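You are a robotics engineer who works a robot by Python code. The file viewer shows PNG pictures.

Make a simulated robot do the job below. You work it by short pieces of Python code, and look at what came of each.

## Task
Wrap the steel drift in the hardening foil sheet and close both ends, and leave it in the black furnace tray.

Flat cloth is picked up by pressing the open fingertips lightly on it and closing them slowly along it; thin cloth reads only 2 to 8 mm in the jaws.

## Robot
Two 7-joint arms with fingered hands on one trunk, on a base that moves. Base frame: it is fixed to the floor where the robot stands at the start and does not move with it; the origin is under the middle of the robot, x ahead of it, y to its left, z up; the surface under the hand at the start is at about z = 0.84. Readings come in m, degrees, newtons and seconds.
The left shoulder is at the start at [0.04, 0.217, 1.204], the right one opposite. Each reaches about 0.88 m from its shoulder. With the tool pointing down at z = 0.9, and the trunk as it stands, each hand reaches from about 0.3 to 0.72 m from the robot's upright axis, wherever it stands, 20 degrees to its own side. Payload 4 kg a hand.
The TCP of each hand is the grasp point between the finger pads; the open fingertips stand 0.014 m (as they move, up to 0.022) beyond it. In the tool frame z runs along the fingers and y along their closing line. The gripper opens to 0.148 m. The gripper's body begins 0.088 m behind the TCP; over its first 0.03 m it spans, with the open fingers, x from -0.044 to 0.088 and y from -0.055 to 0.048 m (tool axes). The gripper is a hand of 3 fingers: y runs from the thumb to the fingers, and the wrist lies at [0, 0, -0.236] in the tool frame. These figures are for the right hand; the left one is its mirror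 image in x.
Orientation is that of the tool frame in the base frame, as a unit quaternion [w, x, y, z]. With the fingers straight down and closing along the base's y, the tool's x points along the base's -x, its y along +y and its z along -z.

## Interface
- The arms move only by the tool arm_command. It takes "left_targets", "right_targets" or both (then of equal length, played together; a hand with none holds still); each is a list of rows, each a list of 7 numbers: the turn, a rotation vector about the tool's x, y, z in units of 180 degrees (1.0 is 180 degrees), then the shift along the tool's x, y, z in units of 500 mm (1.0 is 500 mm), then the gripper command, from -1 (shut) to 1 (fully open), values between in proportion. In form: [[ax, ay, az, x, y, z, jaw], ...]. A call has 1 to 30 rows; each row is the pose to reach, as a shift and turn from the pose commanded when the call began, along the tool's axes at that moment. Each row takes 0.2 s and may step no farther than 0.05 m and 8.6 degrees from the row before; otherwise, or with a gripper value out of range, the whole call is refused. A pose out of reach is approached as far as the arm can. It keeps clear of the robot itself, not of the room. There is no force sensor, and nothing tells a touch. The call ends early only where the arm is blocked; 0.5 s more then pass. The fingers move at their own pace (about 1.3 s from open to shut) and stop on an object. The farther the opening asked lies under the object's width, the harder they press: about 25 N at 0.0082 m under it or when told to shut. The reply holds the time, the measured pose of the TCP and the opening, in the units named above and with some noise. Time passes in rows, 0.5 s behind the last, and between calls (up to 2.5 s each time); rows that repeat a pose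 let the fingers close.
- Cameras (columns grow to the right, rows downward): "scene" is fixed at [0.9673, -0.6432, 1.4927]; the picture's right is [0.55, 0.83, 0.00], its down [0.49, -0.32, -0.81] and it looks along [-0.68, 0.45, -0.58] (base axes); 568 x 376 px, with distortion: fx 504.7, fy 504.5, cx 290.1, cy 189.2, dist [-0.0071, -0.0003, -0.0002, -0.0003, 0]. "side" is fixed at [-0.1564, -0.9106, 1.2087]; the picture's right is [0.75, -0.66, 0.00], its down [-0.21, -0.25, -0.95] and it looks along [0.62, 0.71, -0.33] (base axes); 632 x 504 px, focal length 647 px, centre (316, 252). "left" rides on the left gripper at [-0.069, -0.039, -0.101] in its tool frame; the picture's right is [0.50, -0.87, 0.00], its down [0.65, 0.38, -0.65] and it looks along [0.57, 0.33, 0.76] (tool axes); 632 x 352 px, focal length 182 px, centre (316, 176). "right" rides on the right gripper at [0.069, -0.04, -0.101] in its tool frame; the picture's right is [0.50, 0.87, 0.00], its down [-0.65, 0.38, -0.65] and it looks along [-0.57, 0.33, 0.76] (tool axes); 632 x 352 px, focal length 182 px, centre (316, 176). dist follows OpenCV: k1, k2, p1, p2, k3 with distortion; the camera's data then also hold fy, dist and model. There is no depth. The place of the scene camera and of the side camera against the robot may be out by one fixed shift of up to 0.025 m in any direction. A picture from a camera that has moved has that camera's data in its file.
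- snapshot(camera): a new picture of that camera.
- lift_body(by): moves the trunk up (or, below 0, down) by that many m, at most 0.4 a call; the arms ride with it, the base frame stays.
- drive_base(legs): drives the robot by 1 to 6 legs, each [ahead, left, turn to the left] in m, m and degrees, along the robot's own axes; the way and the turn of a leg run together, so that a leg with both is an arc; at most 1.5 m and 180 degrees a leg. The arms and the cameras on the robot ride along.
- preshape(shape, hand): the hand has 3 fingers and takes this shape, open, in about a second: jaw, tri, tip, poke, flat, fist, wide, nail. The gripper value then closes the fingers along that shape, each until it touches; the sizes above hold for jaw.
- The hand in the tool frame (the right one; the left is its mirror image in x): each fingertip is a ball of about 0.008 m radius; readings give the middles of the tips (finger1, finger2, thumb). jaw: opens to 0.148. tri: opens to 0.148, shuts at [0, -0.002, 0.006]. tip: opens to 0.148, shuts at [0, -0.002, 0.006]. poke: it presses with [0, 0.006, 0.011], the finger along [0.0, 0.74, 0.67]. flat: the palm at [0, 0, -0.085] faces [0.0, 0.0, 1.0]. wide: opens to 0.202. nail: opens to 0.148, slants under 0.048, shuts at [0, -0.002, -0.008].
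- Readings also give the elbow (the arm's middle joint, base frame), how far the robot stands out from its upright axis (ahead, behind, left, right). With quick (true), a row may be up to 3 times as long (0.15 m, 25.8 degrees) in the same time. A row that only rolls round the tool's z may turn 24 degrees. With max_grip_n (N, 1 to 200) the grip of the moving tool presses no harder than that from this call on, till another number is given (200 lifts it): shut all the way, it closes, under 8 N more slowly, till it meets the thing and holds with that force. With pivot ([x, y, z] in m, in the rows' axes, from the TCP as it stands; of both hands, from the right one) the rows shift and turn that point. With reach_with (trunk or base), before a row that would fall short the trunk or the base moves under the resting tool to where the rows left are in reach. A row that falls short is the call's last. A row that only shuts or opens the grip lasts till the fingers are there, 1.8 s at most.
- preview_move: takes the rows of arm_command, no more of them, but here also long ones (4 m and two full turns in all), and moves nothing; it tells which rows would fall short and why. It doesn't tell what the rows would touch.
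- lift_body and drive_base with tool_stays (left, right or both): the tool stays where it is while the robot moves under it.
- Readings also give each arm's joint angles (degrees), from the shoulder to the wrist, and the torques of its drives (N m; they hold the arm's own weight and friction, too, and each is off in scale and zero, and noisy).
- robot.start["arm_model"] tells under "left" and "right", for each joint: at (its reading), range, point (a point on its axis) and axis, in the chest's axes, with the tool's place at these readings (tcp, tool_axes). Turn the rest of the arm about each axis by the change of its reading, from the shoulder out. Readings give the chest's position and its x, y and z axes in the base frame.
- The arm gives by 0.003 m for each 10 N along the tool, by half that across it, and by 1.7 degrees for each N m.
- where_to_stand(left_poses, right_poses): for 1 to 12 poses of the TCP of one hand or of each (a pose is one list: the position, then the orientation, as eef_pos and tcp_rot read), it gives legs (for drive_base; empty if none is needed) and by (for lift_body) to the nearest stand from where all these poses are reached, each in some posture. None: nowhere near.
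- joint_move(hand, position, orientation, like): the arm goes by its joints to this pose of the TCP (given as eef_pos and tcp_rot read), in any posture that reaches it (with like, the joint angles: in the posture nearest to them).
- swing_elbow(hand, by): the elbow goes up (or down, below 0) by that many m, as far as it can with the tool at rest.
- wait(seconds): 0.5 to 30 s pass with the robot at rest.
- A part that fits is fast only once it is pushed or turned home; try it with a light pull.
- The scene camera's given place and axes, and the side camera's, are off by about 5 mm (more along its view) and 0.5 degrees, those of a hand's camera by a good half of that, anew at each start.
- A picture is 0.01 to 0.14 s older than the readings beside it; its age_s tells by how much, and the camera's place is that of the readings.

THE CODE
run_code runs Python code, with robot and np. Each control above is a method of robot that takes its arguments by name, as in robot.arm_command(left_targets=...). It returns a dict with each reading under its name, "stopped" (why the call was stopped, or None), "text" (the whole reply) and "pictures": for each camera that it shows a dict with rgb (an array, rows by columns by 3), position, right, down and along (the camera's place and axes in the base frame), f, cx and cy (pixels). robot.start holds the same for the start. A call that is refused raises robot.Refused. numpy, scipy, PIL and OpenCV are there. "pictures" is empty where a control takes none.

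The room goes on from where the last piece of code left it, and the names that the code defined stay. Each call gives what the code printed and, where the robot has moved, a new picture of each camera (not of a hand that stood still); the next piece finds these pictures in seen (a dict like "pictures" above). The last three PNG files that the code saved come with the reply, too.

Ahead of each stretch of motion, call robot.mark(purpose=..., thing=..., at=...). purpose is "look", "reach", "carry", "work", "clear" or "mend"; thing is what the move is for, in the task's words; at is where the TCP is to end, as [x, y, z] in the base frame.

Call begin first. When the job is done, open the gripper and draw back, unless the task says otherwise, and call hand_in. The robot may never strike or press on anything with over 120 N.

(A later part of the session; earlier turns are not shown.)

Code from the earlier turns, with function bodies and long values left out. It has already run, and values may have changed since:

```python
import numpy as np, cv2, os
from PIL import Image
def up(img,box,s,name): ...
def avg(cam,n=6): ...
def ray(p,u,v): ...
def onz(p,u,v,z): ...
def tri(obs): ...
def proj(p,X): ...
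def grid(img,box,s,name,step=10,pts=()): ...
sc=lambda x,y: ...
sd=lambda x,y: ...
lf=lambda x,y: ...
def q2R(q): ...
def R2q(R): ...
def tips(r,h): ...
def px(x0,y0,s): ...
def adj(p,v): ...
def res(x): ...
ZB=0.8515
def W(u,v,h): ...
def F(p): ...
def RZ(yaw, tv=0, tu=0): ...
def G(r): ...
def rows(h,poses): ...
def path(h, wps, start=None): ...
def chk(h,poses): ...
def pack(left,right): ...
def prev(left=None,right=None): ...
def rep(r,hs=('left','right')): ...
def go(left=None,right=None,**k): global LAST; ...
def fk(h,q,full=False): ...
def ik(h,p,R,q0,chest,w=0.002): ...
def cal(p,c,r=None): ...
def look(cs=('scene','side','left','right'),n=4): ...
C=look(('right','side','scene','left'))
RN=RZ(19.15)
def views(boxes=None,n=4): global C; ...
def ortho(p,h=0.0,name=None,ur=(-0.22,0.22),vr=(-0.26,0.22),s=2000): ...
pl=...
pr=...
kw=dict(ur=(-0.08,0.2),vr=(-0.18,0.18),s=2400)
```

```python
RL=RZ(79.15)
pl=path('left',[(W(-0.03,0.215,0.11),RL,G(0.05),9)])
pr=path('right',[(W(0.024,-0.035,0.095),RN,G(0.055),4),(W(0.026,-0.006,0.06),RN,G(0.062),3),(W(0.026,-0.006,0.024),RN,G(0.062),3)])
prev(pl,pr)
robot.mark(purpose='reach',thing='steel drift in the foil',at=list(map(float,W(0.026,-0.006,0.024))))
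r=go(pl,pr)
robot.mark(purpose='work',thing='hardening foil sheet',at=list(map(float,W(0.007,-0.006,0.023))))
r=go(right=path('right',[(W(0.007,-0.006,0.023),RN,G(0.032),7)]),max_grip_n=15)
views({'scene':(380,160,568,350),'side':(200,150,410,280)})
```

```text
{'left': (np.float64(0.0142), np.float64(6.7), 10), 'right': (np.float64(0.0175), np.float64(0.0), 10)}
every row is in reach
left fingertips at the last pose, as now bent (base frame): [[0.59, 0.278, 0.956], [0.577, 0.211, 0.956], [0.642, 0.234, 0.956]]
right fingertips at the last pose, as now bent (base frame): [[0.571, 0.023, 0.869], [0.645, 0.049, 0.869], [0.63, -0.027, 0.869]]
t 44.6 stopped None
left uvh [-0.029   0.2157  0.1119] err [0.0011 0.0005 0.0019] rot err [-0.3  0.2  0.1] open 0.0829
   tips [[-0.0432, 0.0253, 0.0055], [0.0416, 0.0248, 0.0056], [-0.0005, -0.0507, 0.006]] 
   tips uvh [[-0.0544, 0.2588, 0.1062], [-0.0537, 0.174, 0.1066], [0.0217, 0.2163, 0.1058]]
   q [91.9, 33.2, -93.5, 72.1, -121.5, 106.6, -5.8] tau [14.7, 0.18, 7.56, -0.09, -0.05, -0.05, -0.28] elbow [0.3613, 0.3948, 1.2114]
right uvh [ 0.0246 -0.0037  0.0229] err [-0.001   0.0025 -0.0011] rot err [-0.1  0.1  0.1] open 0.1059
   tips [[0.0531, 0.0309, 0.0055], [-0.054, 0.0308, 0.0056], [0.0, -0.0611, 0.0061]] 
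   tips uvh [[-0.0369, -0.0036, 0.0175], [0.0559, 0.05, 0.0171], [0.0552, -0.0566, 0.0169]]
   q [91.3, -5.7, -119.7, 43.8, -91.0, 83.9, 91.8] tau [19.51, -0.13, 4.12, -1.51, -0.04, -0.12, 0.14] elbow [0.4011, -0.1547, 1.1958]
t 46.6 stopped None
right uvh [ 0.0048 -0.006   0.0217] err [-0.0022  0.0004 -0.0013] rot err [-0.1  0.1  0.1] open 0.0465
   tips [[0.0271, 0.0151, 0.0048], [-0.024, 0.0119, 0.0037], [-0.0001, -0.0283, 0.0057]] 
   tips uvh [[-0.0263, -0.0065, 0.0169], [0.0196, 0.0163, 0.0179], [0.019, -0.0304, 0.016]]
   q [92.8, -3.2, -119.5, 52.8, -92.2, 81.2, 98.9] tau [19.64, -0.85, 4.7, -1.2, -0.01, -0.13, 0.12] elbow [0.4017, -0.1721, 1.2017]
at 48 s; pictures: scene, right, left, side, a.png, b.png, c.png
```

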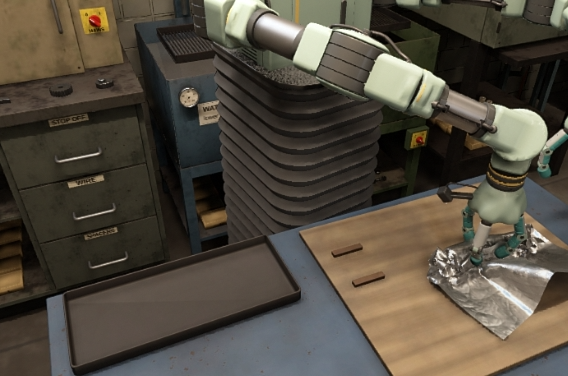

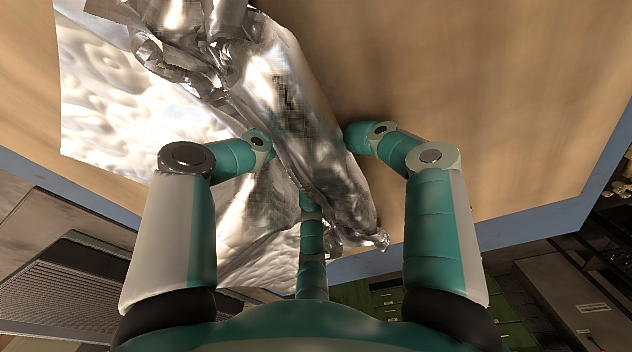

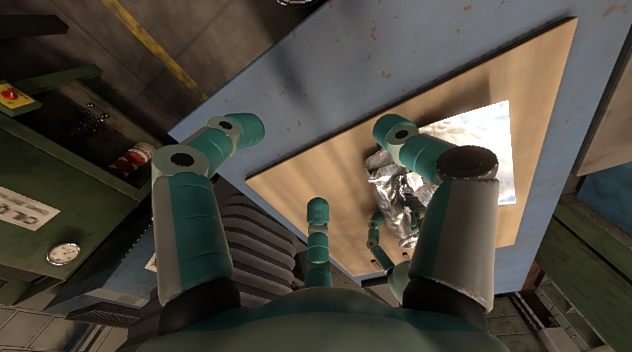

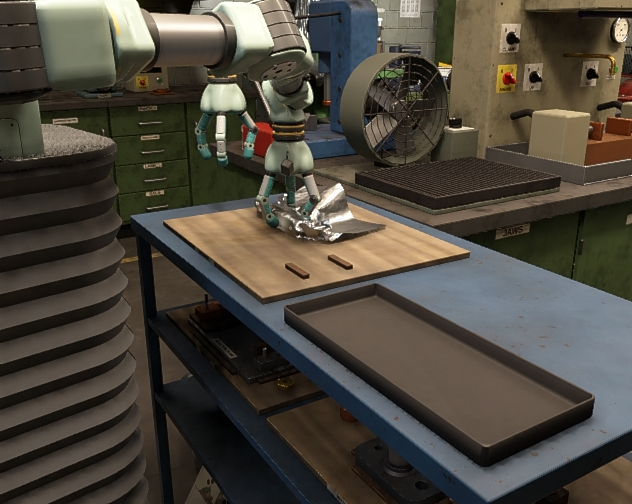

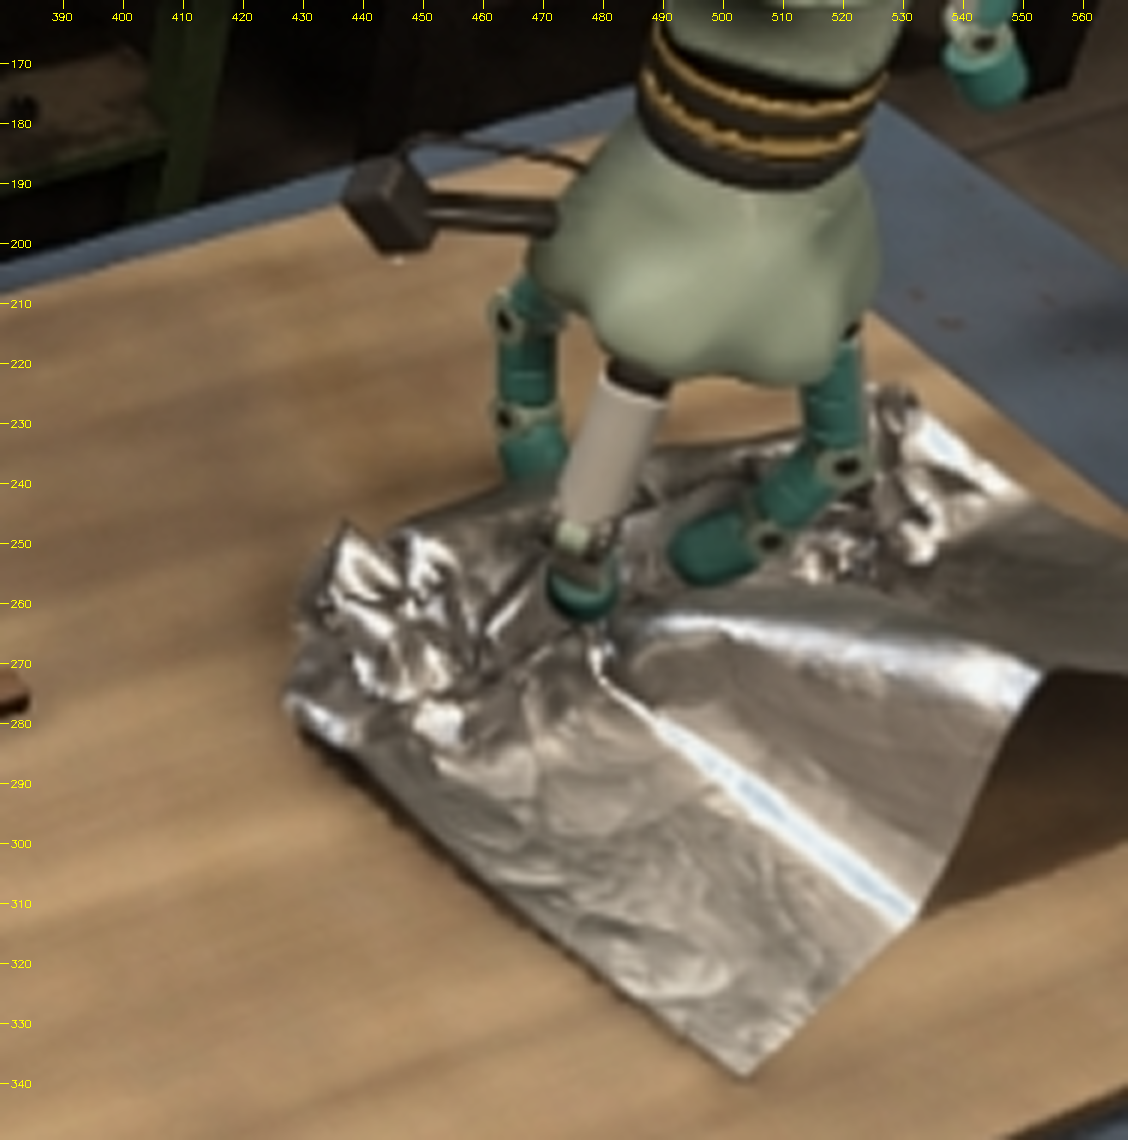

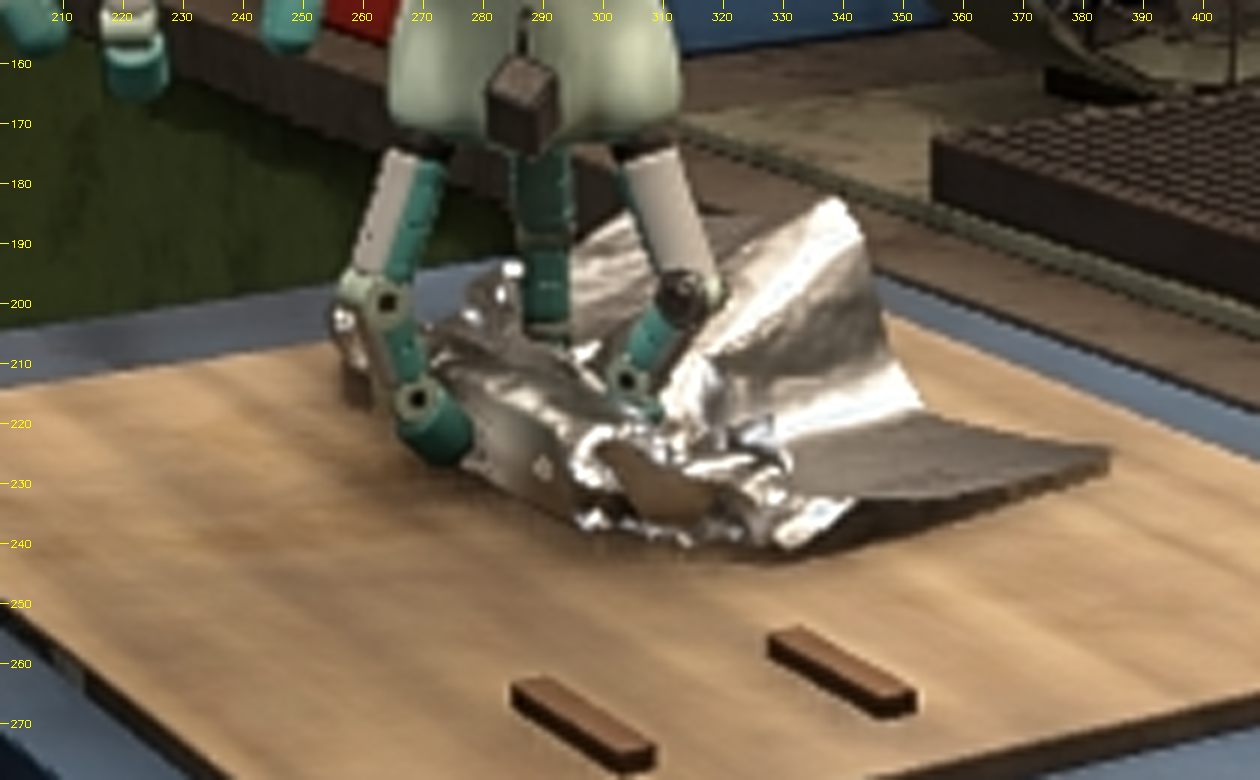

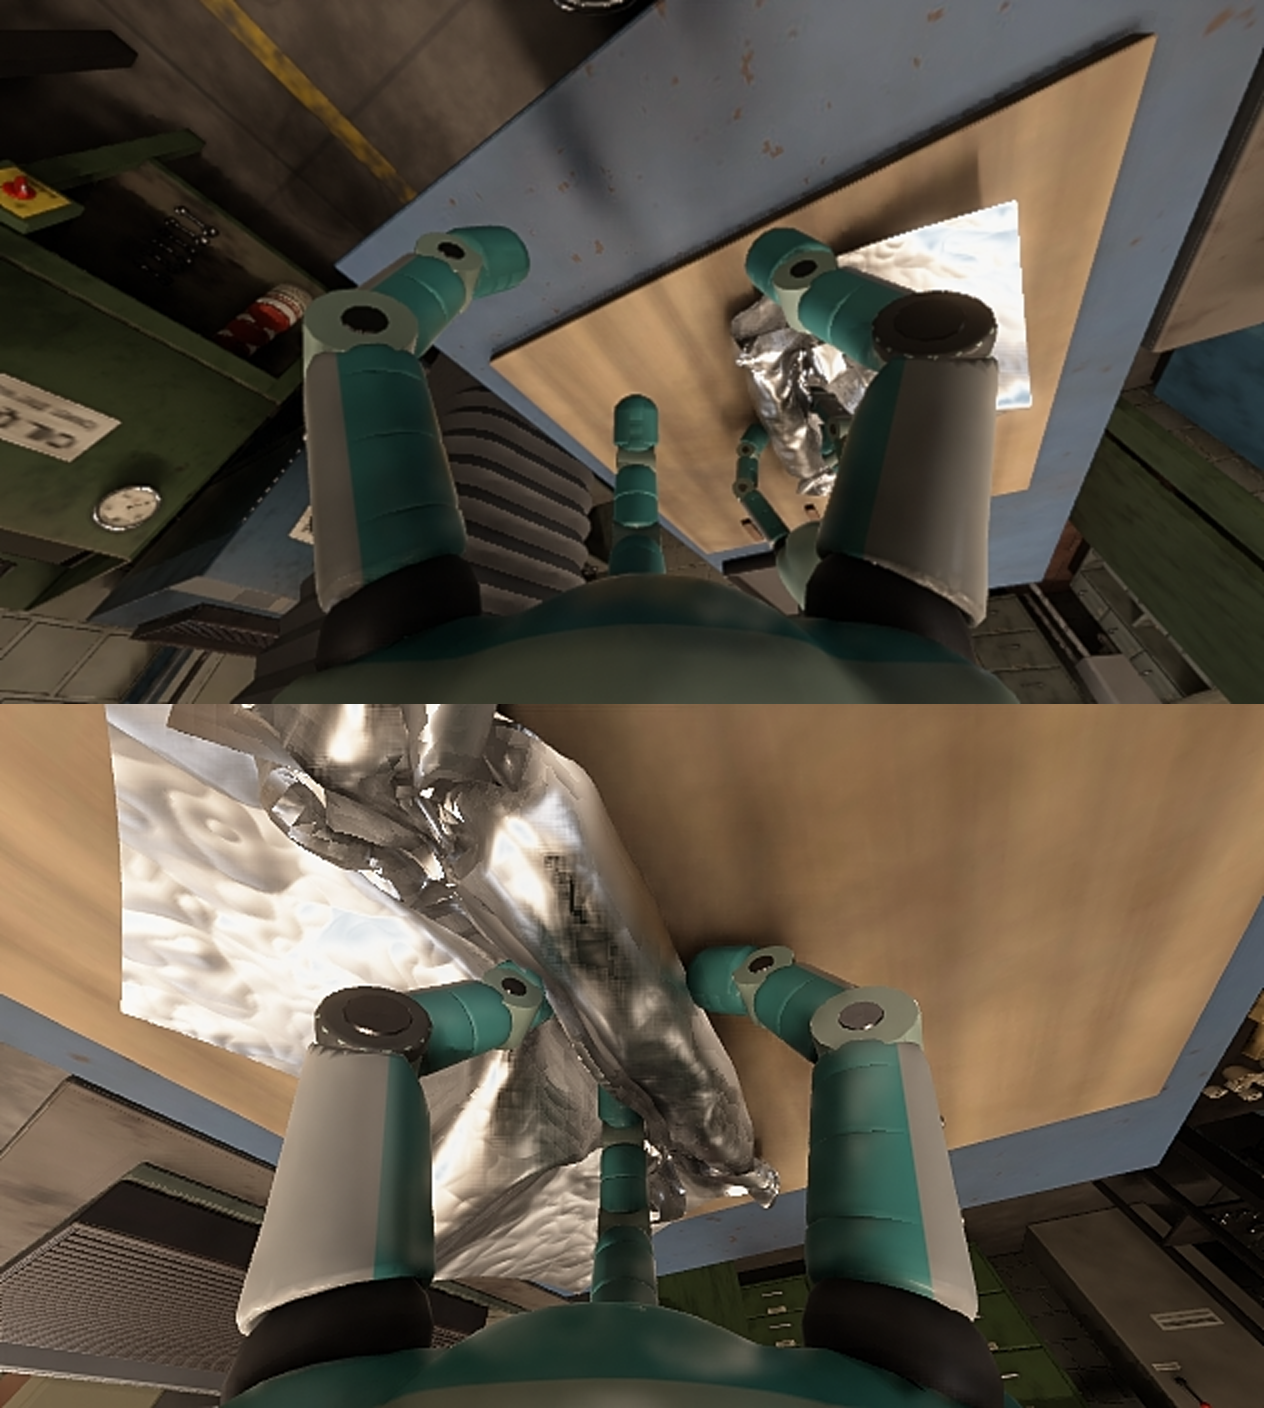

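```python
s_=px(380,160,6);d_=px(200,150,6);l_=px(0,0,2);r_=lambda x,y:px(0,0,2)(x,y-704)
def T3(**k):
    f=dict(scene=s_,side=d_,left=l_,right=r_)
    X,e=tri([(C[c],*f[c](*uv)) for c,uv in k.items()]);return F(X),e
print('FR',T3(scene=(748,1077),side=(1110,450),right=(121,1013)))
print('apex',T3(scene=(1045,668),side=(835,197)))
print('valley',T3(scene=(915,915),side=(922,410)))
print('FL',T3(left=(1016,201),side=(635,210)),T3(left=(1016,201),right=(600,1290)))
print('apex L',T3(left=(1031,407),side=(835,197),scene=(1045,668)))
print('right edge',T3(scene=(288,705),side=(785,545)))
grid(C['left']['rgb'],(340,70,560,290),5,'a.png',10)
grid(C['right']['rgb'],(40,0,420,310),3,'b.png',20)
```

```text
FR (array([ 0.1686, -0.0978,  0.0053]), [0.0021, 0.0027, 0.0021])
apex (array([0.1305, 0.0144, 0.0706]), [0.0003, 0.0003])
valley (array([ 0.1446, -0.019 ,  0.0026]), [0.0005, 0.0005])
FL (array([0.1308, 0.148 , 0.0409]), [0.0027, 0.0027]) (array([0.1249, 0.1528, 0.0437]), [0.006, 0.006])
apex L (array([0.1319, 0.0166, 0.0697]), [0.0024, 0.0002, 0.0025])
right edge (array([ 0.0187, -0.1358,  0.009 ]), [0.001, 0.001])
at 48 s; pictures: a.png, b.png
```

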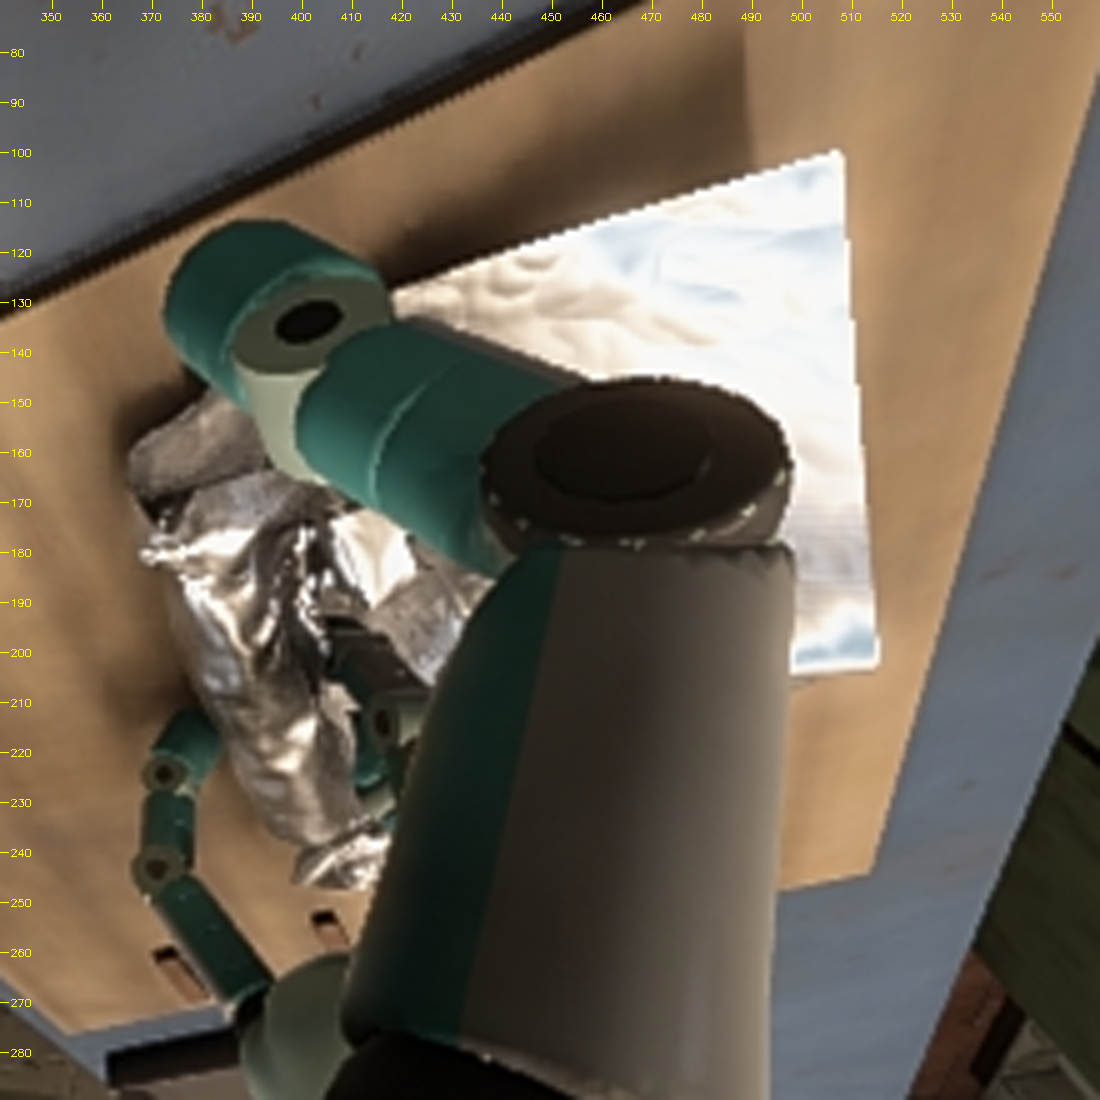

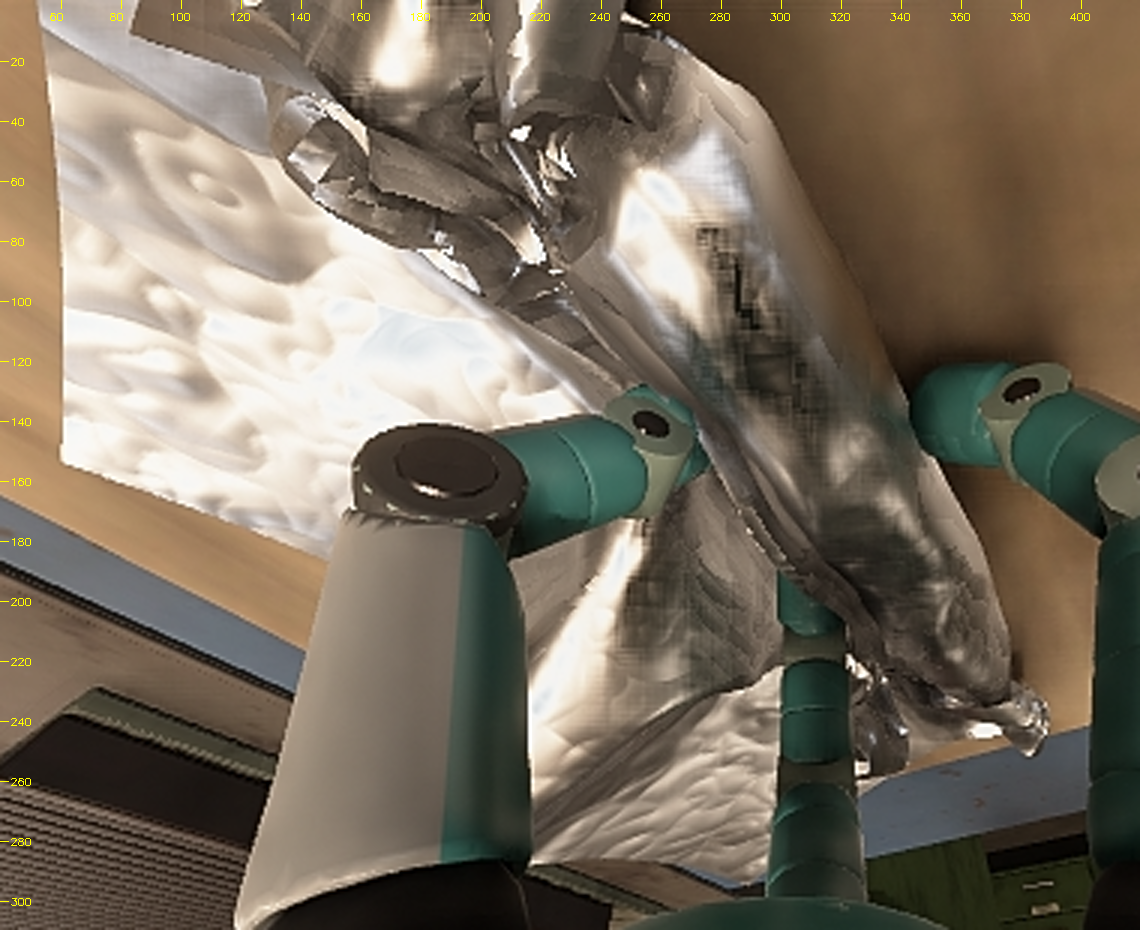

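```python
RT=RZ(19.15,-28)
pr=path('right',[(W(-0.015,-0.006,0.027),RZ(19.15,-6),G(0.028),3),(W(-0.0986,-0.006,0.036),RT,G(0.028),8)])
pl=path('left',[(W(-0.01,0.18,0.17),RL,G(0.045),5),(W(-0.005,0.11,0.185),RL,G(0.04),6)])
prev(pl,pr)
robot.mark(purpose='work',thing='hardening foil sheet',at=list(map(float,W(-0.0986,-0.006,0.036))))
r=go(pl,pr)
views({'scene':(350,130,568,320),'side':(160,120,370,280)})
```

```text
{'left': (np.float64(0.0177), np.float64(0.0), 11), 'right': (np.float64(0.0125), np.float64(2.8), 11)}
every row is in reach
left fingertips at the last pose, as now bent (base frame): [[0.591, 0.18, 1.031], [0.576, 0.097, 1.031], [0.657, 0.124, 1.031]]
right fingertips at the last pose, as now bent (base frame): [[0.469, 0.043, 0.867], [0.514, 0.059, 0.889], [0.503, 0.012, 0.889]]
t 50.8 stopped None
left uvh [-0.004   0.1096  0.1853] err [ 0.0009 -0.0006  0.0003] rot err [-0.3  0.2  0.1] open 0.0639
   tips [[-0.0337, 0.0202, 0.006], [0.0336, 0.0196, 0.0061], [0.0004, -0.0397, 0.0066]] 
   tips uvh [[-0.0243, 0.1433, 0.1791], [-0.0235, 0.076, 0.1794], [0.0357, 0.1093, 0.1786]]
   q [99.0, 20.0, -93.3, 66.4, -119.5, 113.6, -1.8] tau [14.4, 0.47, 7.39, -1.05, -0.04, -0.2, -0.11] elbow [0.3908, 0.312, 1.2576]
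right uvh [-0.0997 -0.0051  0.0367] err [-0.0009  0.0011  0.0007] rot err [-0.  -0.2 -0.1] open 0.0351
   tips [[0.0236, 0.0139, 0.0052], [-0.0233, 0.011, 0.0065], [0.0003, -0.0259, 0.0059]] 
   tips uvh [[-0.1214, -0.0048, 0.0192], [-0.0836, 0.016, 0.0379], [-0.0858, -0.0277, 0.0375]]
   q [102.2, -4.1, -124.7, 104.3, -136.4, 80.3, 165.4] tau [14.28, -1.05, 5.09, 0.6, -0.04, 0.0, 0.18] elbow [0.3987, -0.1679, 1.2649]
at 51 s; pictures: scene, right, left, side, a.png, b.png, c.png
```

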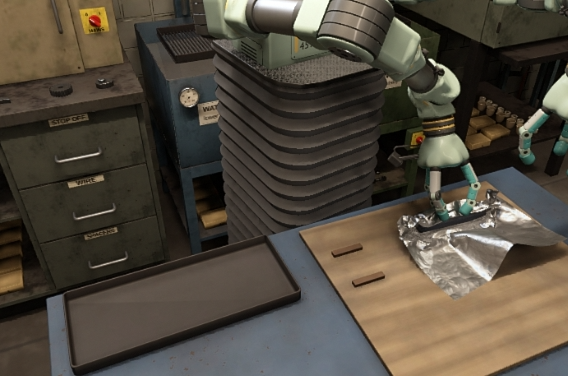

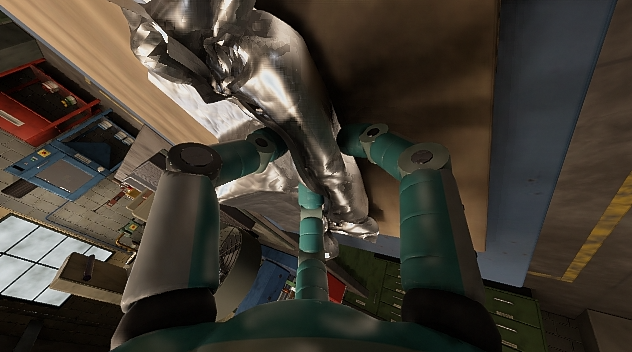

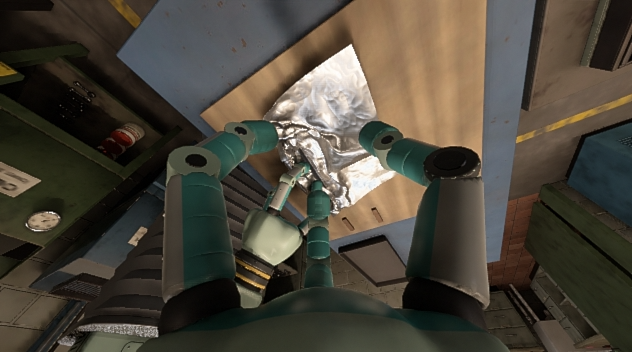

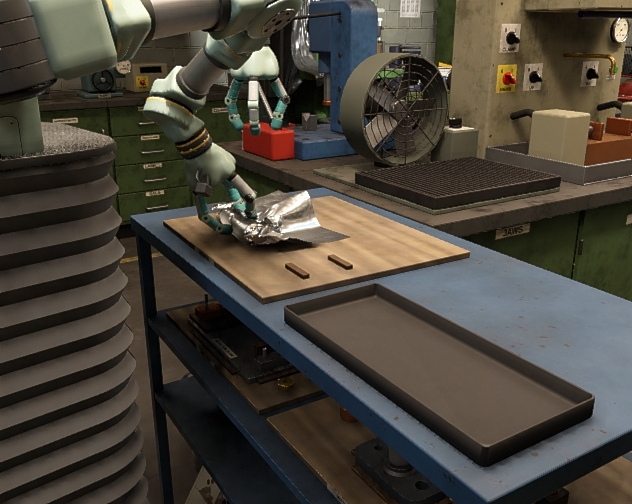

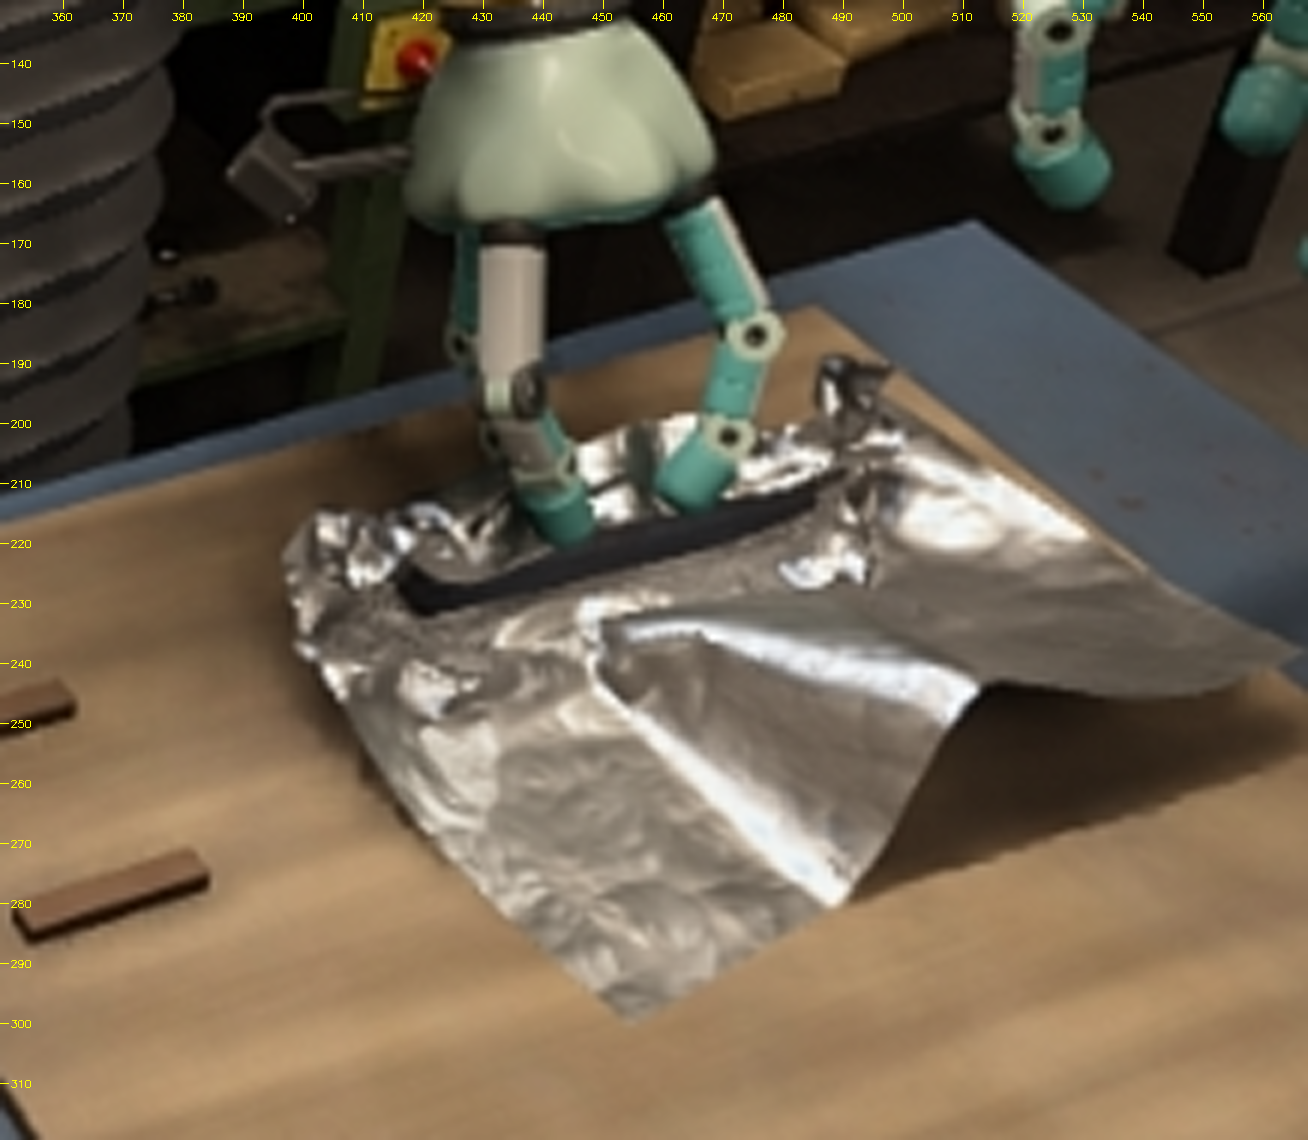

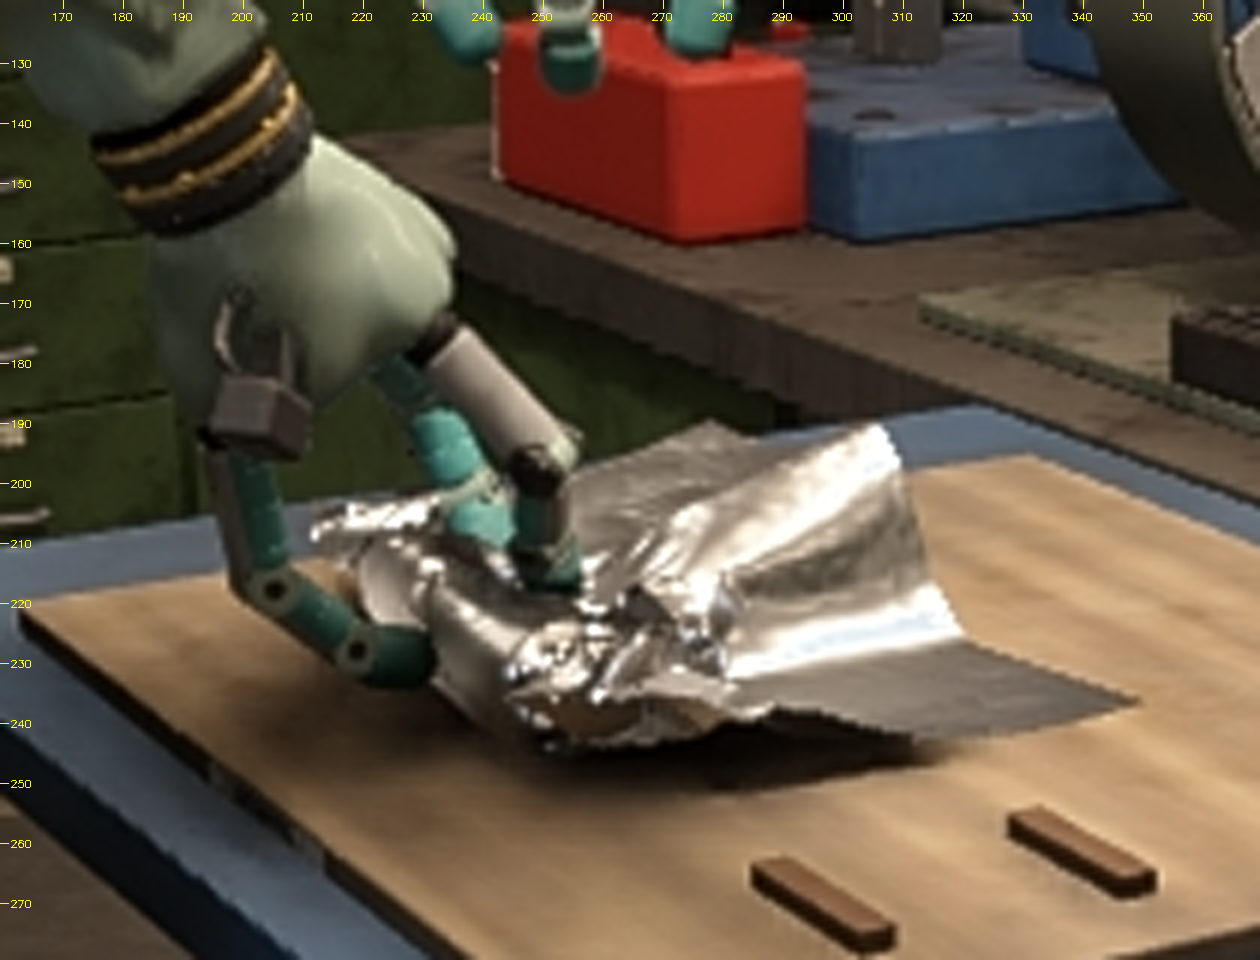

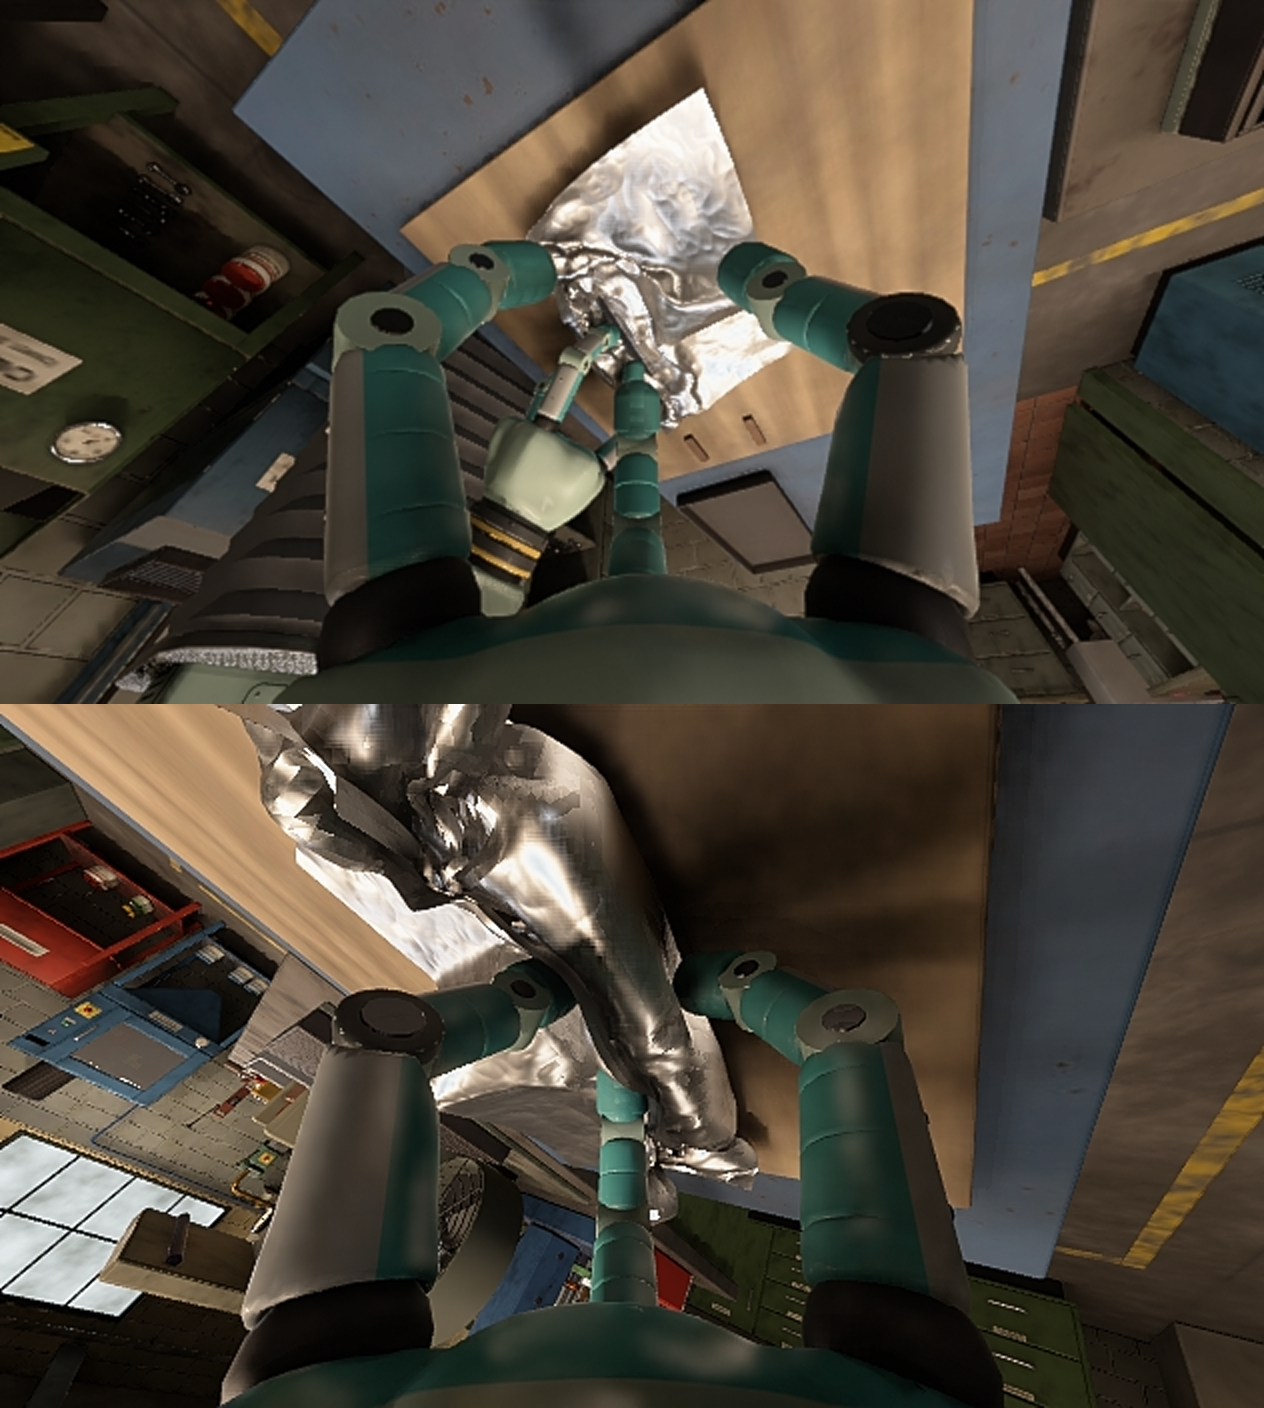

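```python
s_=px(350,130,6);d_=px(160,120,6)
print('FL',T3(left=(703,89),side=(712,422),scene=(1303,653)))
print('apex',T3(scene=(985,685),side=(880,425)))
print('valley',T3(scene=(838,908),side=(963,638)))
print('FR',T3(scene=(632,1024),side=(1141,701),right=(296,862)))
def edge(c1,pts1,c2,poly2):
    f=dict(scene=s_,side=d_,left=l_,right=r_);poly2=np.array(poly2,float)
    dense=np.vstack([np.linspace(a,b,30) for a,b in zip(poly2,poly2[1:])])
    for p in pts1:
        best=min((tri([(C[c1],*f[c1](*p)),(C[c2],*f[c2](*q))]) for q in dense),key=lambda t:t[1][0]);print(p,F(best[0]),best[1])
edge('scene',[(1260,675),(1220,692),(1170,698),(1100,695),(1040,686)],'left',[(703,89),(720,130),(738,180),(752,230),(745,260)])
print('drift thick bottom',F(onz(C['scene'],*s_(420,612),ZB+0.008)),F(onz(C['scene'],*s_(815,495),ZB+0.012)))
grid(C['left']['rgb'],(250,30,420,230),6,'a.png',10)
```

```text
FL (array([0.0567, 0.1375, 0.0377]), [0.0027, 0.0006, 0.0027])
apex (array([0.051 , 0.007 , 0.0654]), [0.0002, 0.0002])
valley (array([ 0.0596, -0.0336,  0.0012]), [0.0012, 0.0012])
FR (array([ 0.0735, -0.1169,  0.0011]), [0.0009, 0.0007, 0.0003])
(1260, 675) [0.0597 0.1123 0.0405] [0.0001, 0.0001]
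(1220, 692) [0.0599 0.0968 0.0392] [0.0, 0.0]
(1170, 698) [0.059  0.0765 0.0432] [0.0001, 0.0001]
(1100, 695) [0.0551 0.0511 0.0499] [0.0001, 0.0001]
(1040, 686) [0.0463 0.0367 0.0509] [0.0001, 0.0001]
drift thick bottom [-0.0908 -0.0774  0.008 ] [-0.0874  0.0771  0.012 ]
at 51 s; pictures: a.png
```

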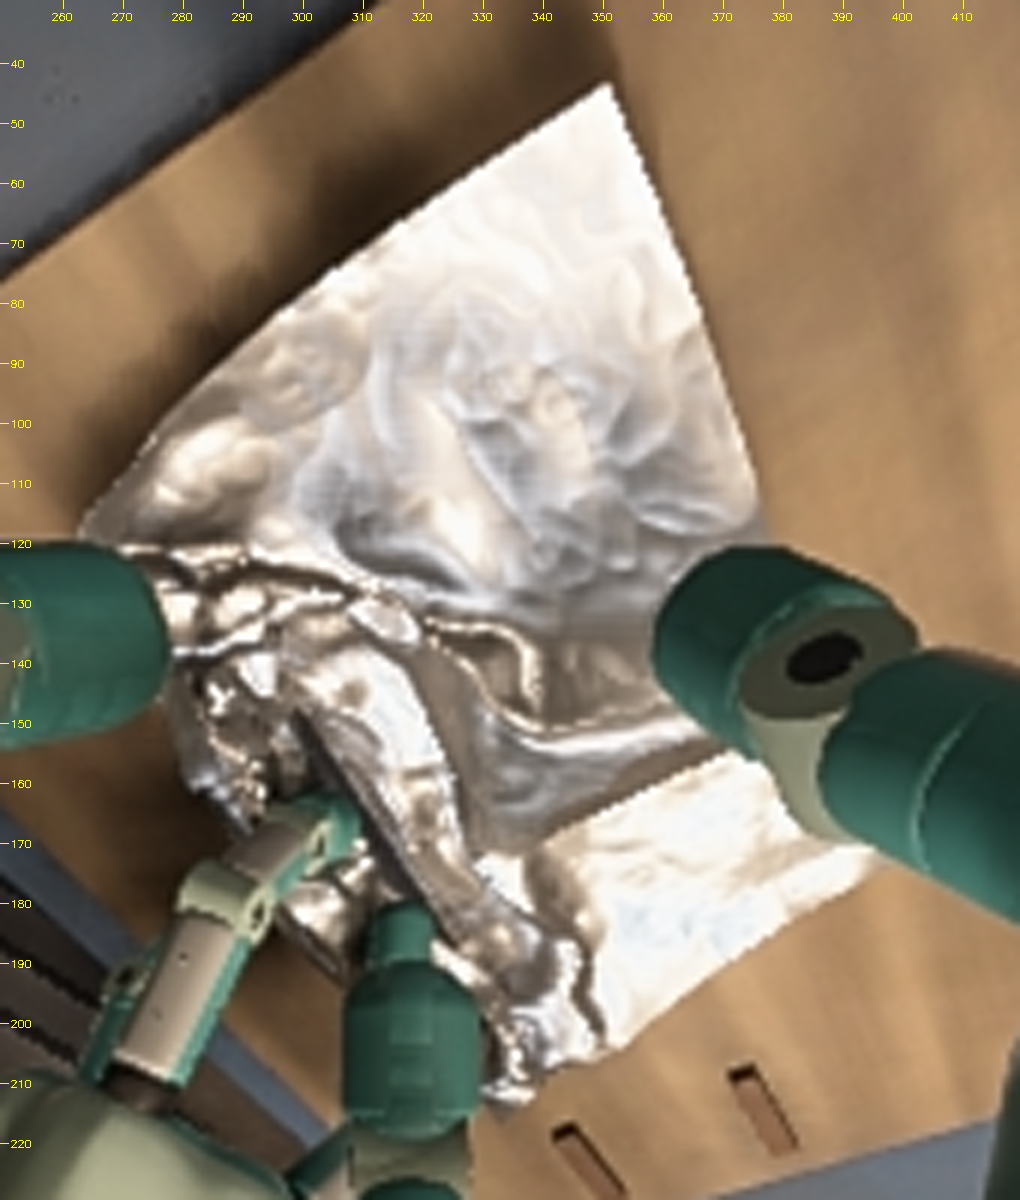

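```python
def TH(u,v,h,r,tau,yaw=79.15,g=None):
    R=RZ(yaw,tau);return (W(u,v,h)-R@np.array([0,-r,0.006]),R,G(r) if g is None else g)
vv=0.095
pl=path('left',[(*TH(0.082,vv,0.11,0.07,12),4),(*TH(0.079,vv,0.05,0.07,14),3),(*TH(0.076,vv,0.017,0.07,14),3),(*TH(0.048,vv,0.022,0.055,14),4),(*TH(0.030,vv,0.06,0.04,10),4)])
prev(pl,None)
robot.mark(purpose='reach',thing='hardening foil sheet',at=list(map(float,pl[-1][0])))
r=go(left=pl)
views({'scene':(350,130,568,320),'side':(160,120,370,280)})
```

```text
{'left': (np.float64(0.0211), np.float64(3.0), 18)}
left hand would fall short: row 9 (row 9: the arm is stretched; short by 0.008 m and 0.0 degrees; another posture of the arm reaches the last pose; with reach_with the robot looks for a place from which the rows are in reach)
left fingertips at the last pose, as now bent (base frame): [[0.588, 0.156, 0.922], [0.575, 0.09, 0.922], [0.639, 0.112, 0.912]]
t 53.0 stopped None
left uvh [0.0151 0.0945 0.0819] err [ 0.023 -0.005  0.009] rot err [0.5 3.7 0.1] open 0.1237
   tips [[-0.0614, 0.0354, 0.0064], [0.0596, 0.0347, 0.0063], [-0.0001, -0.0708, 0.0061]] 
   tips uvh [[-0.0209, 0.1558, 0.0839], [-0.02, 0.0348, 0.0841], [0.0825, 0.0946, 0.0592]]
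   q [88.6, -3.2, -104.8, 16.5, -115.6, 120.8, -32.9] tau [15.67, 0.23, 2.14, -0.34, -0.04, 0.27, -0.17] elbow [0.4025, 0.1681, 1.1858]
at 53 s; pictures: scene, left, side, a.png, b.png, c.png
```

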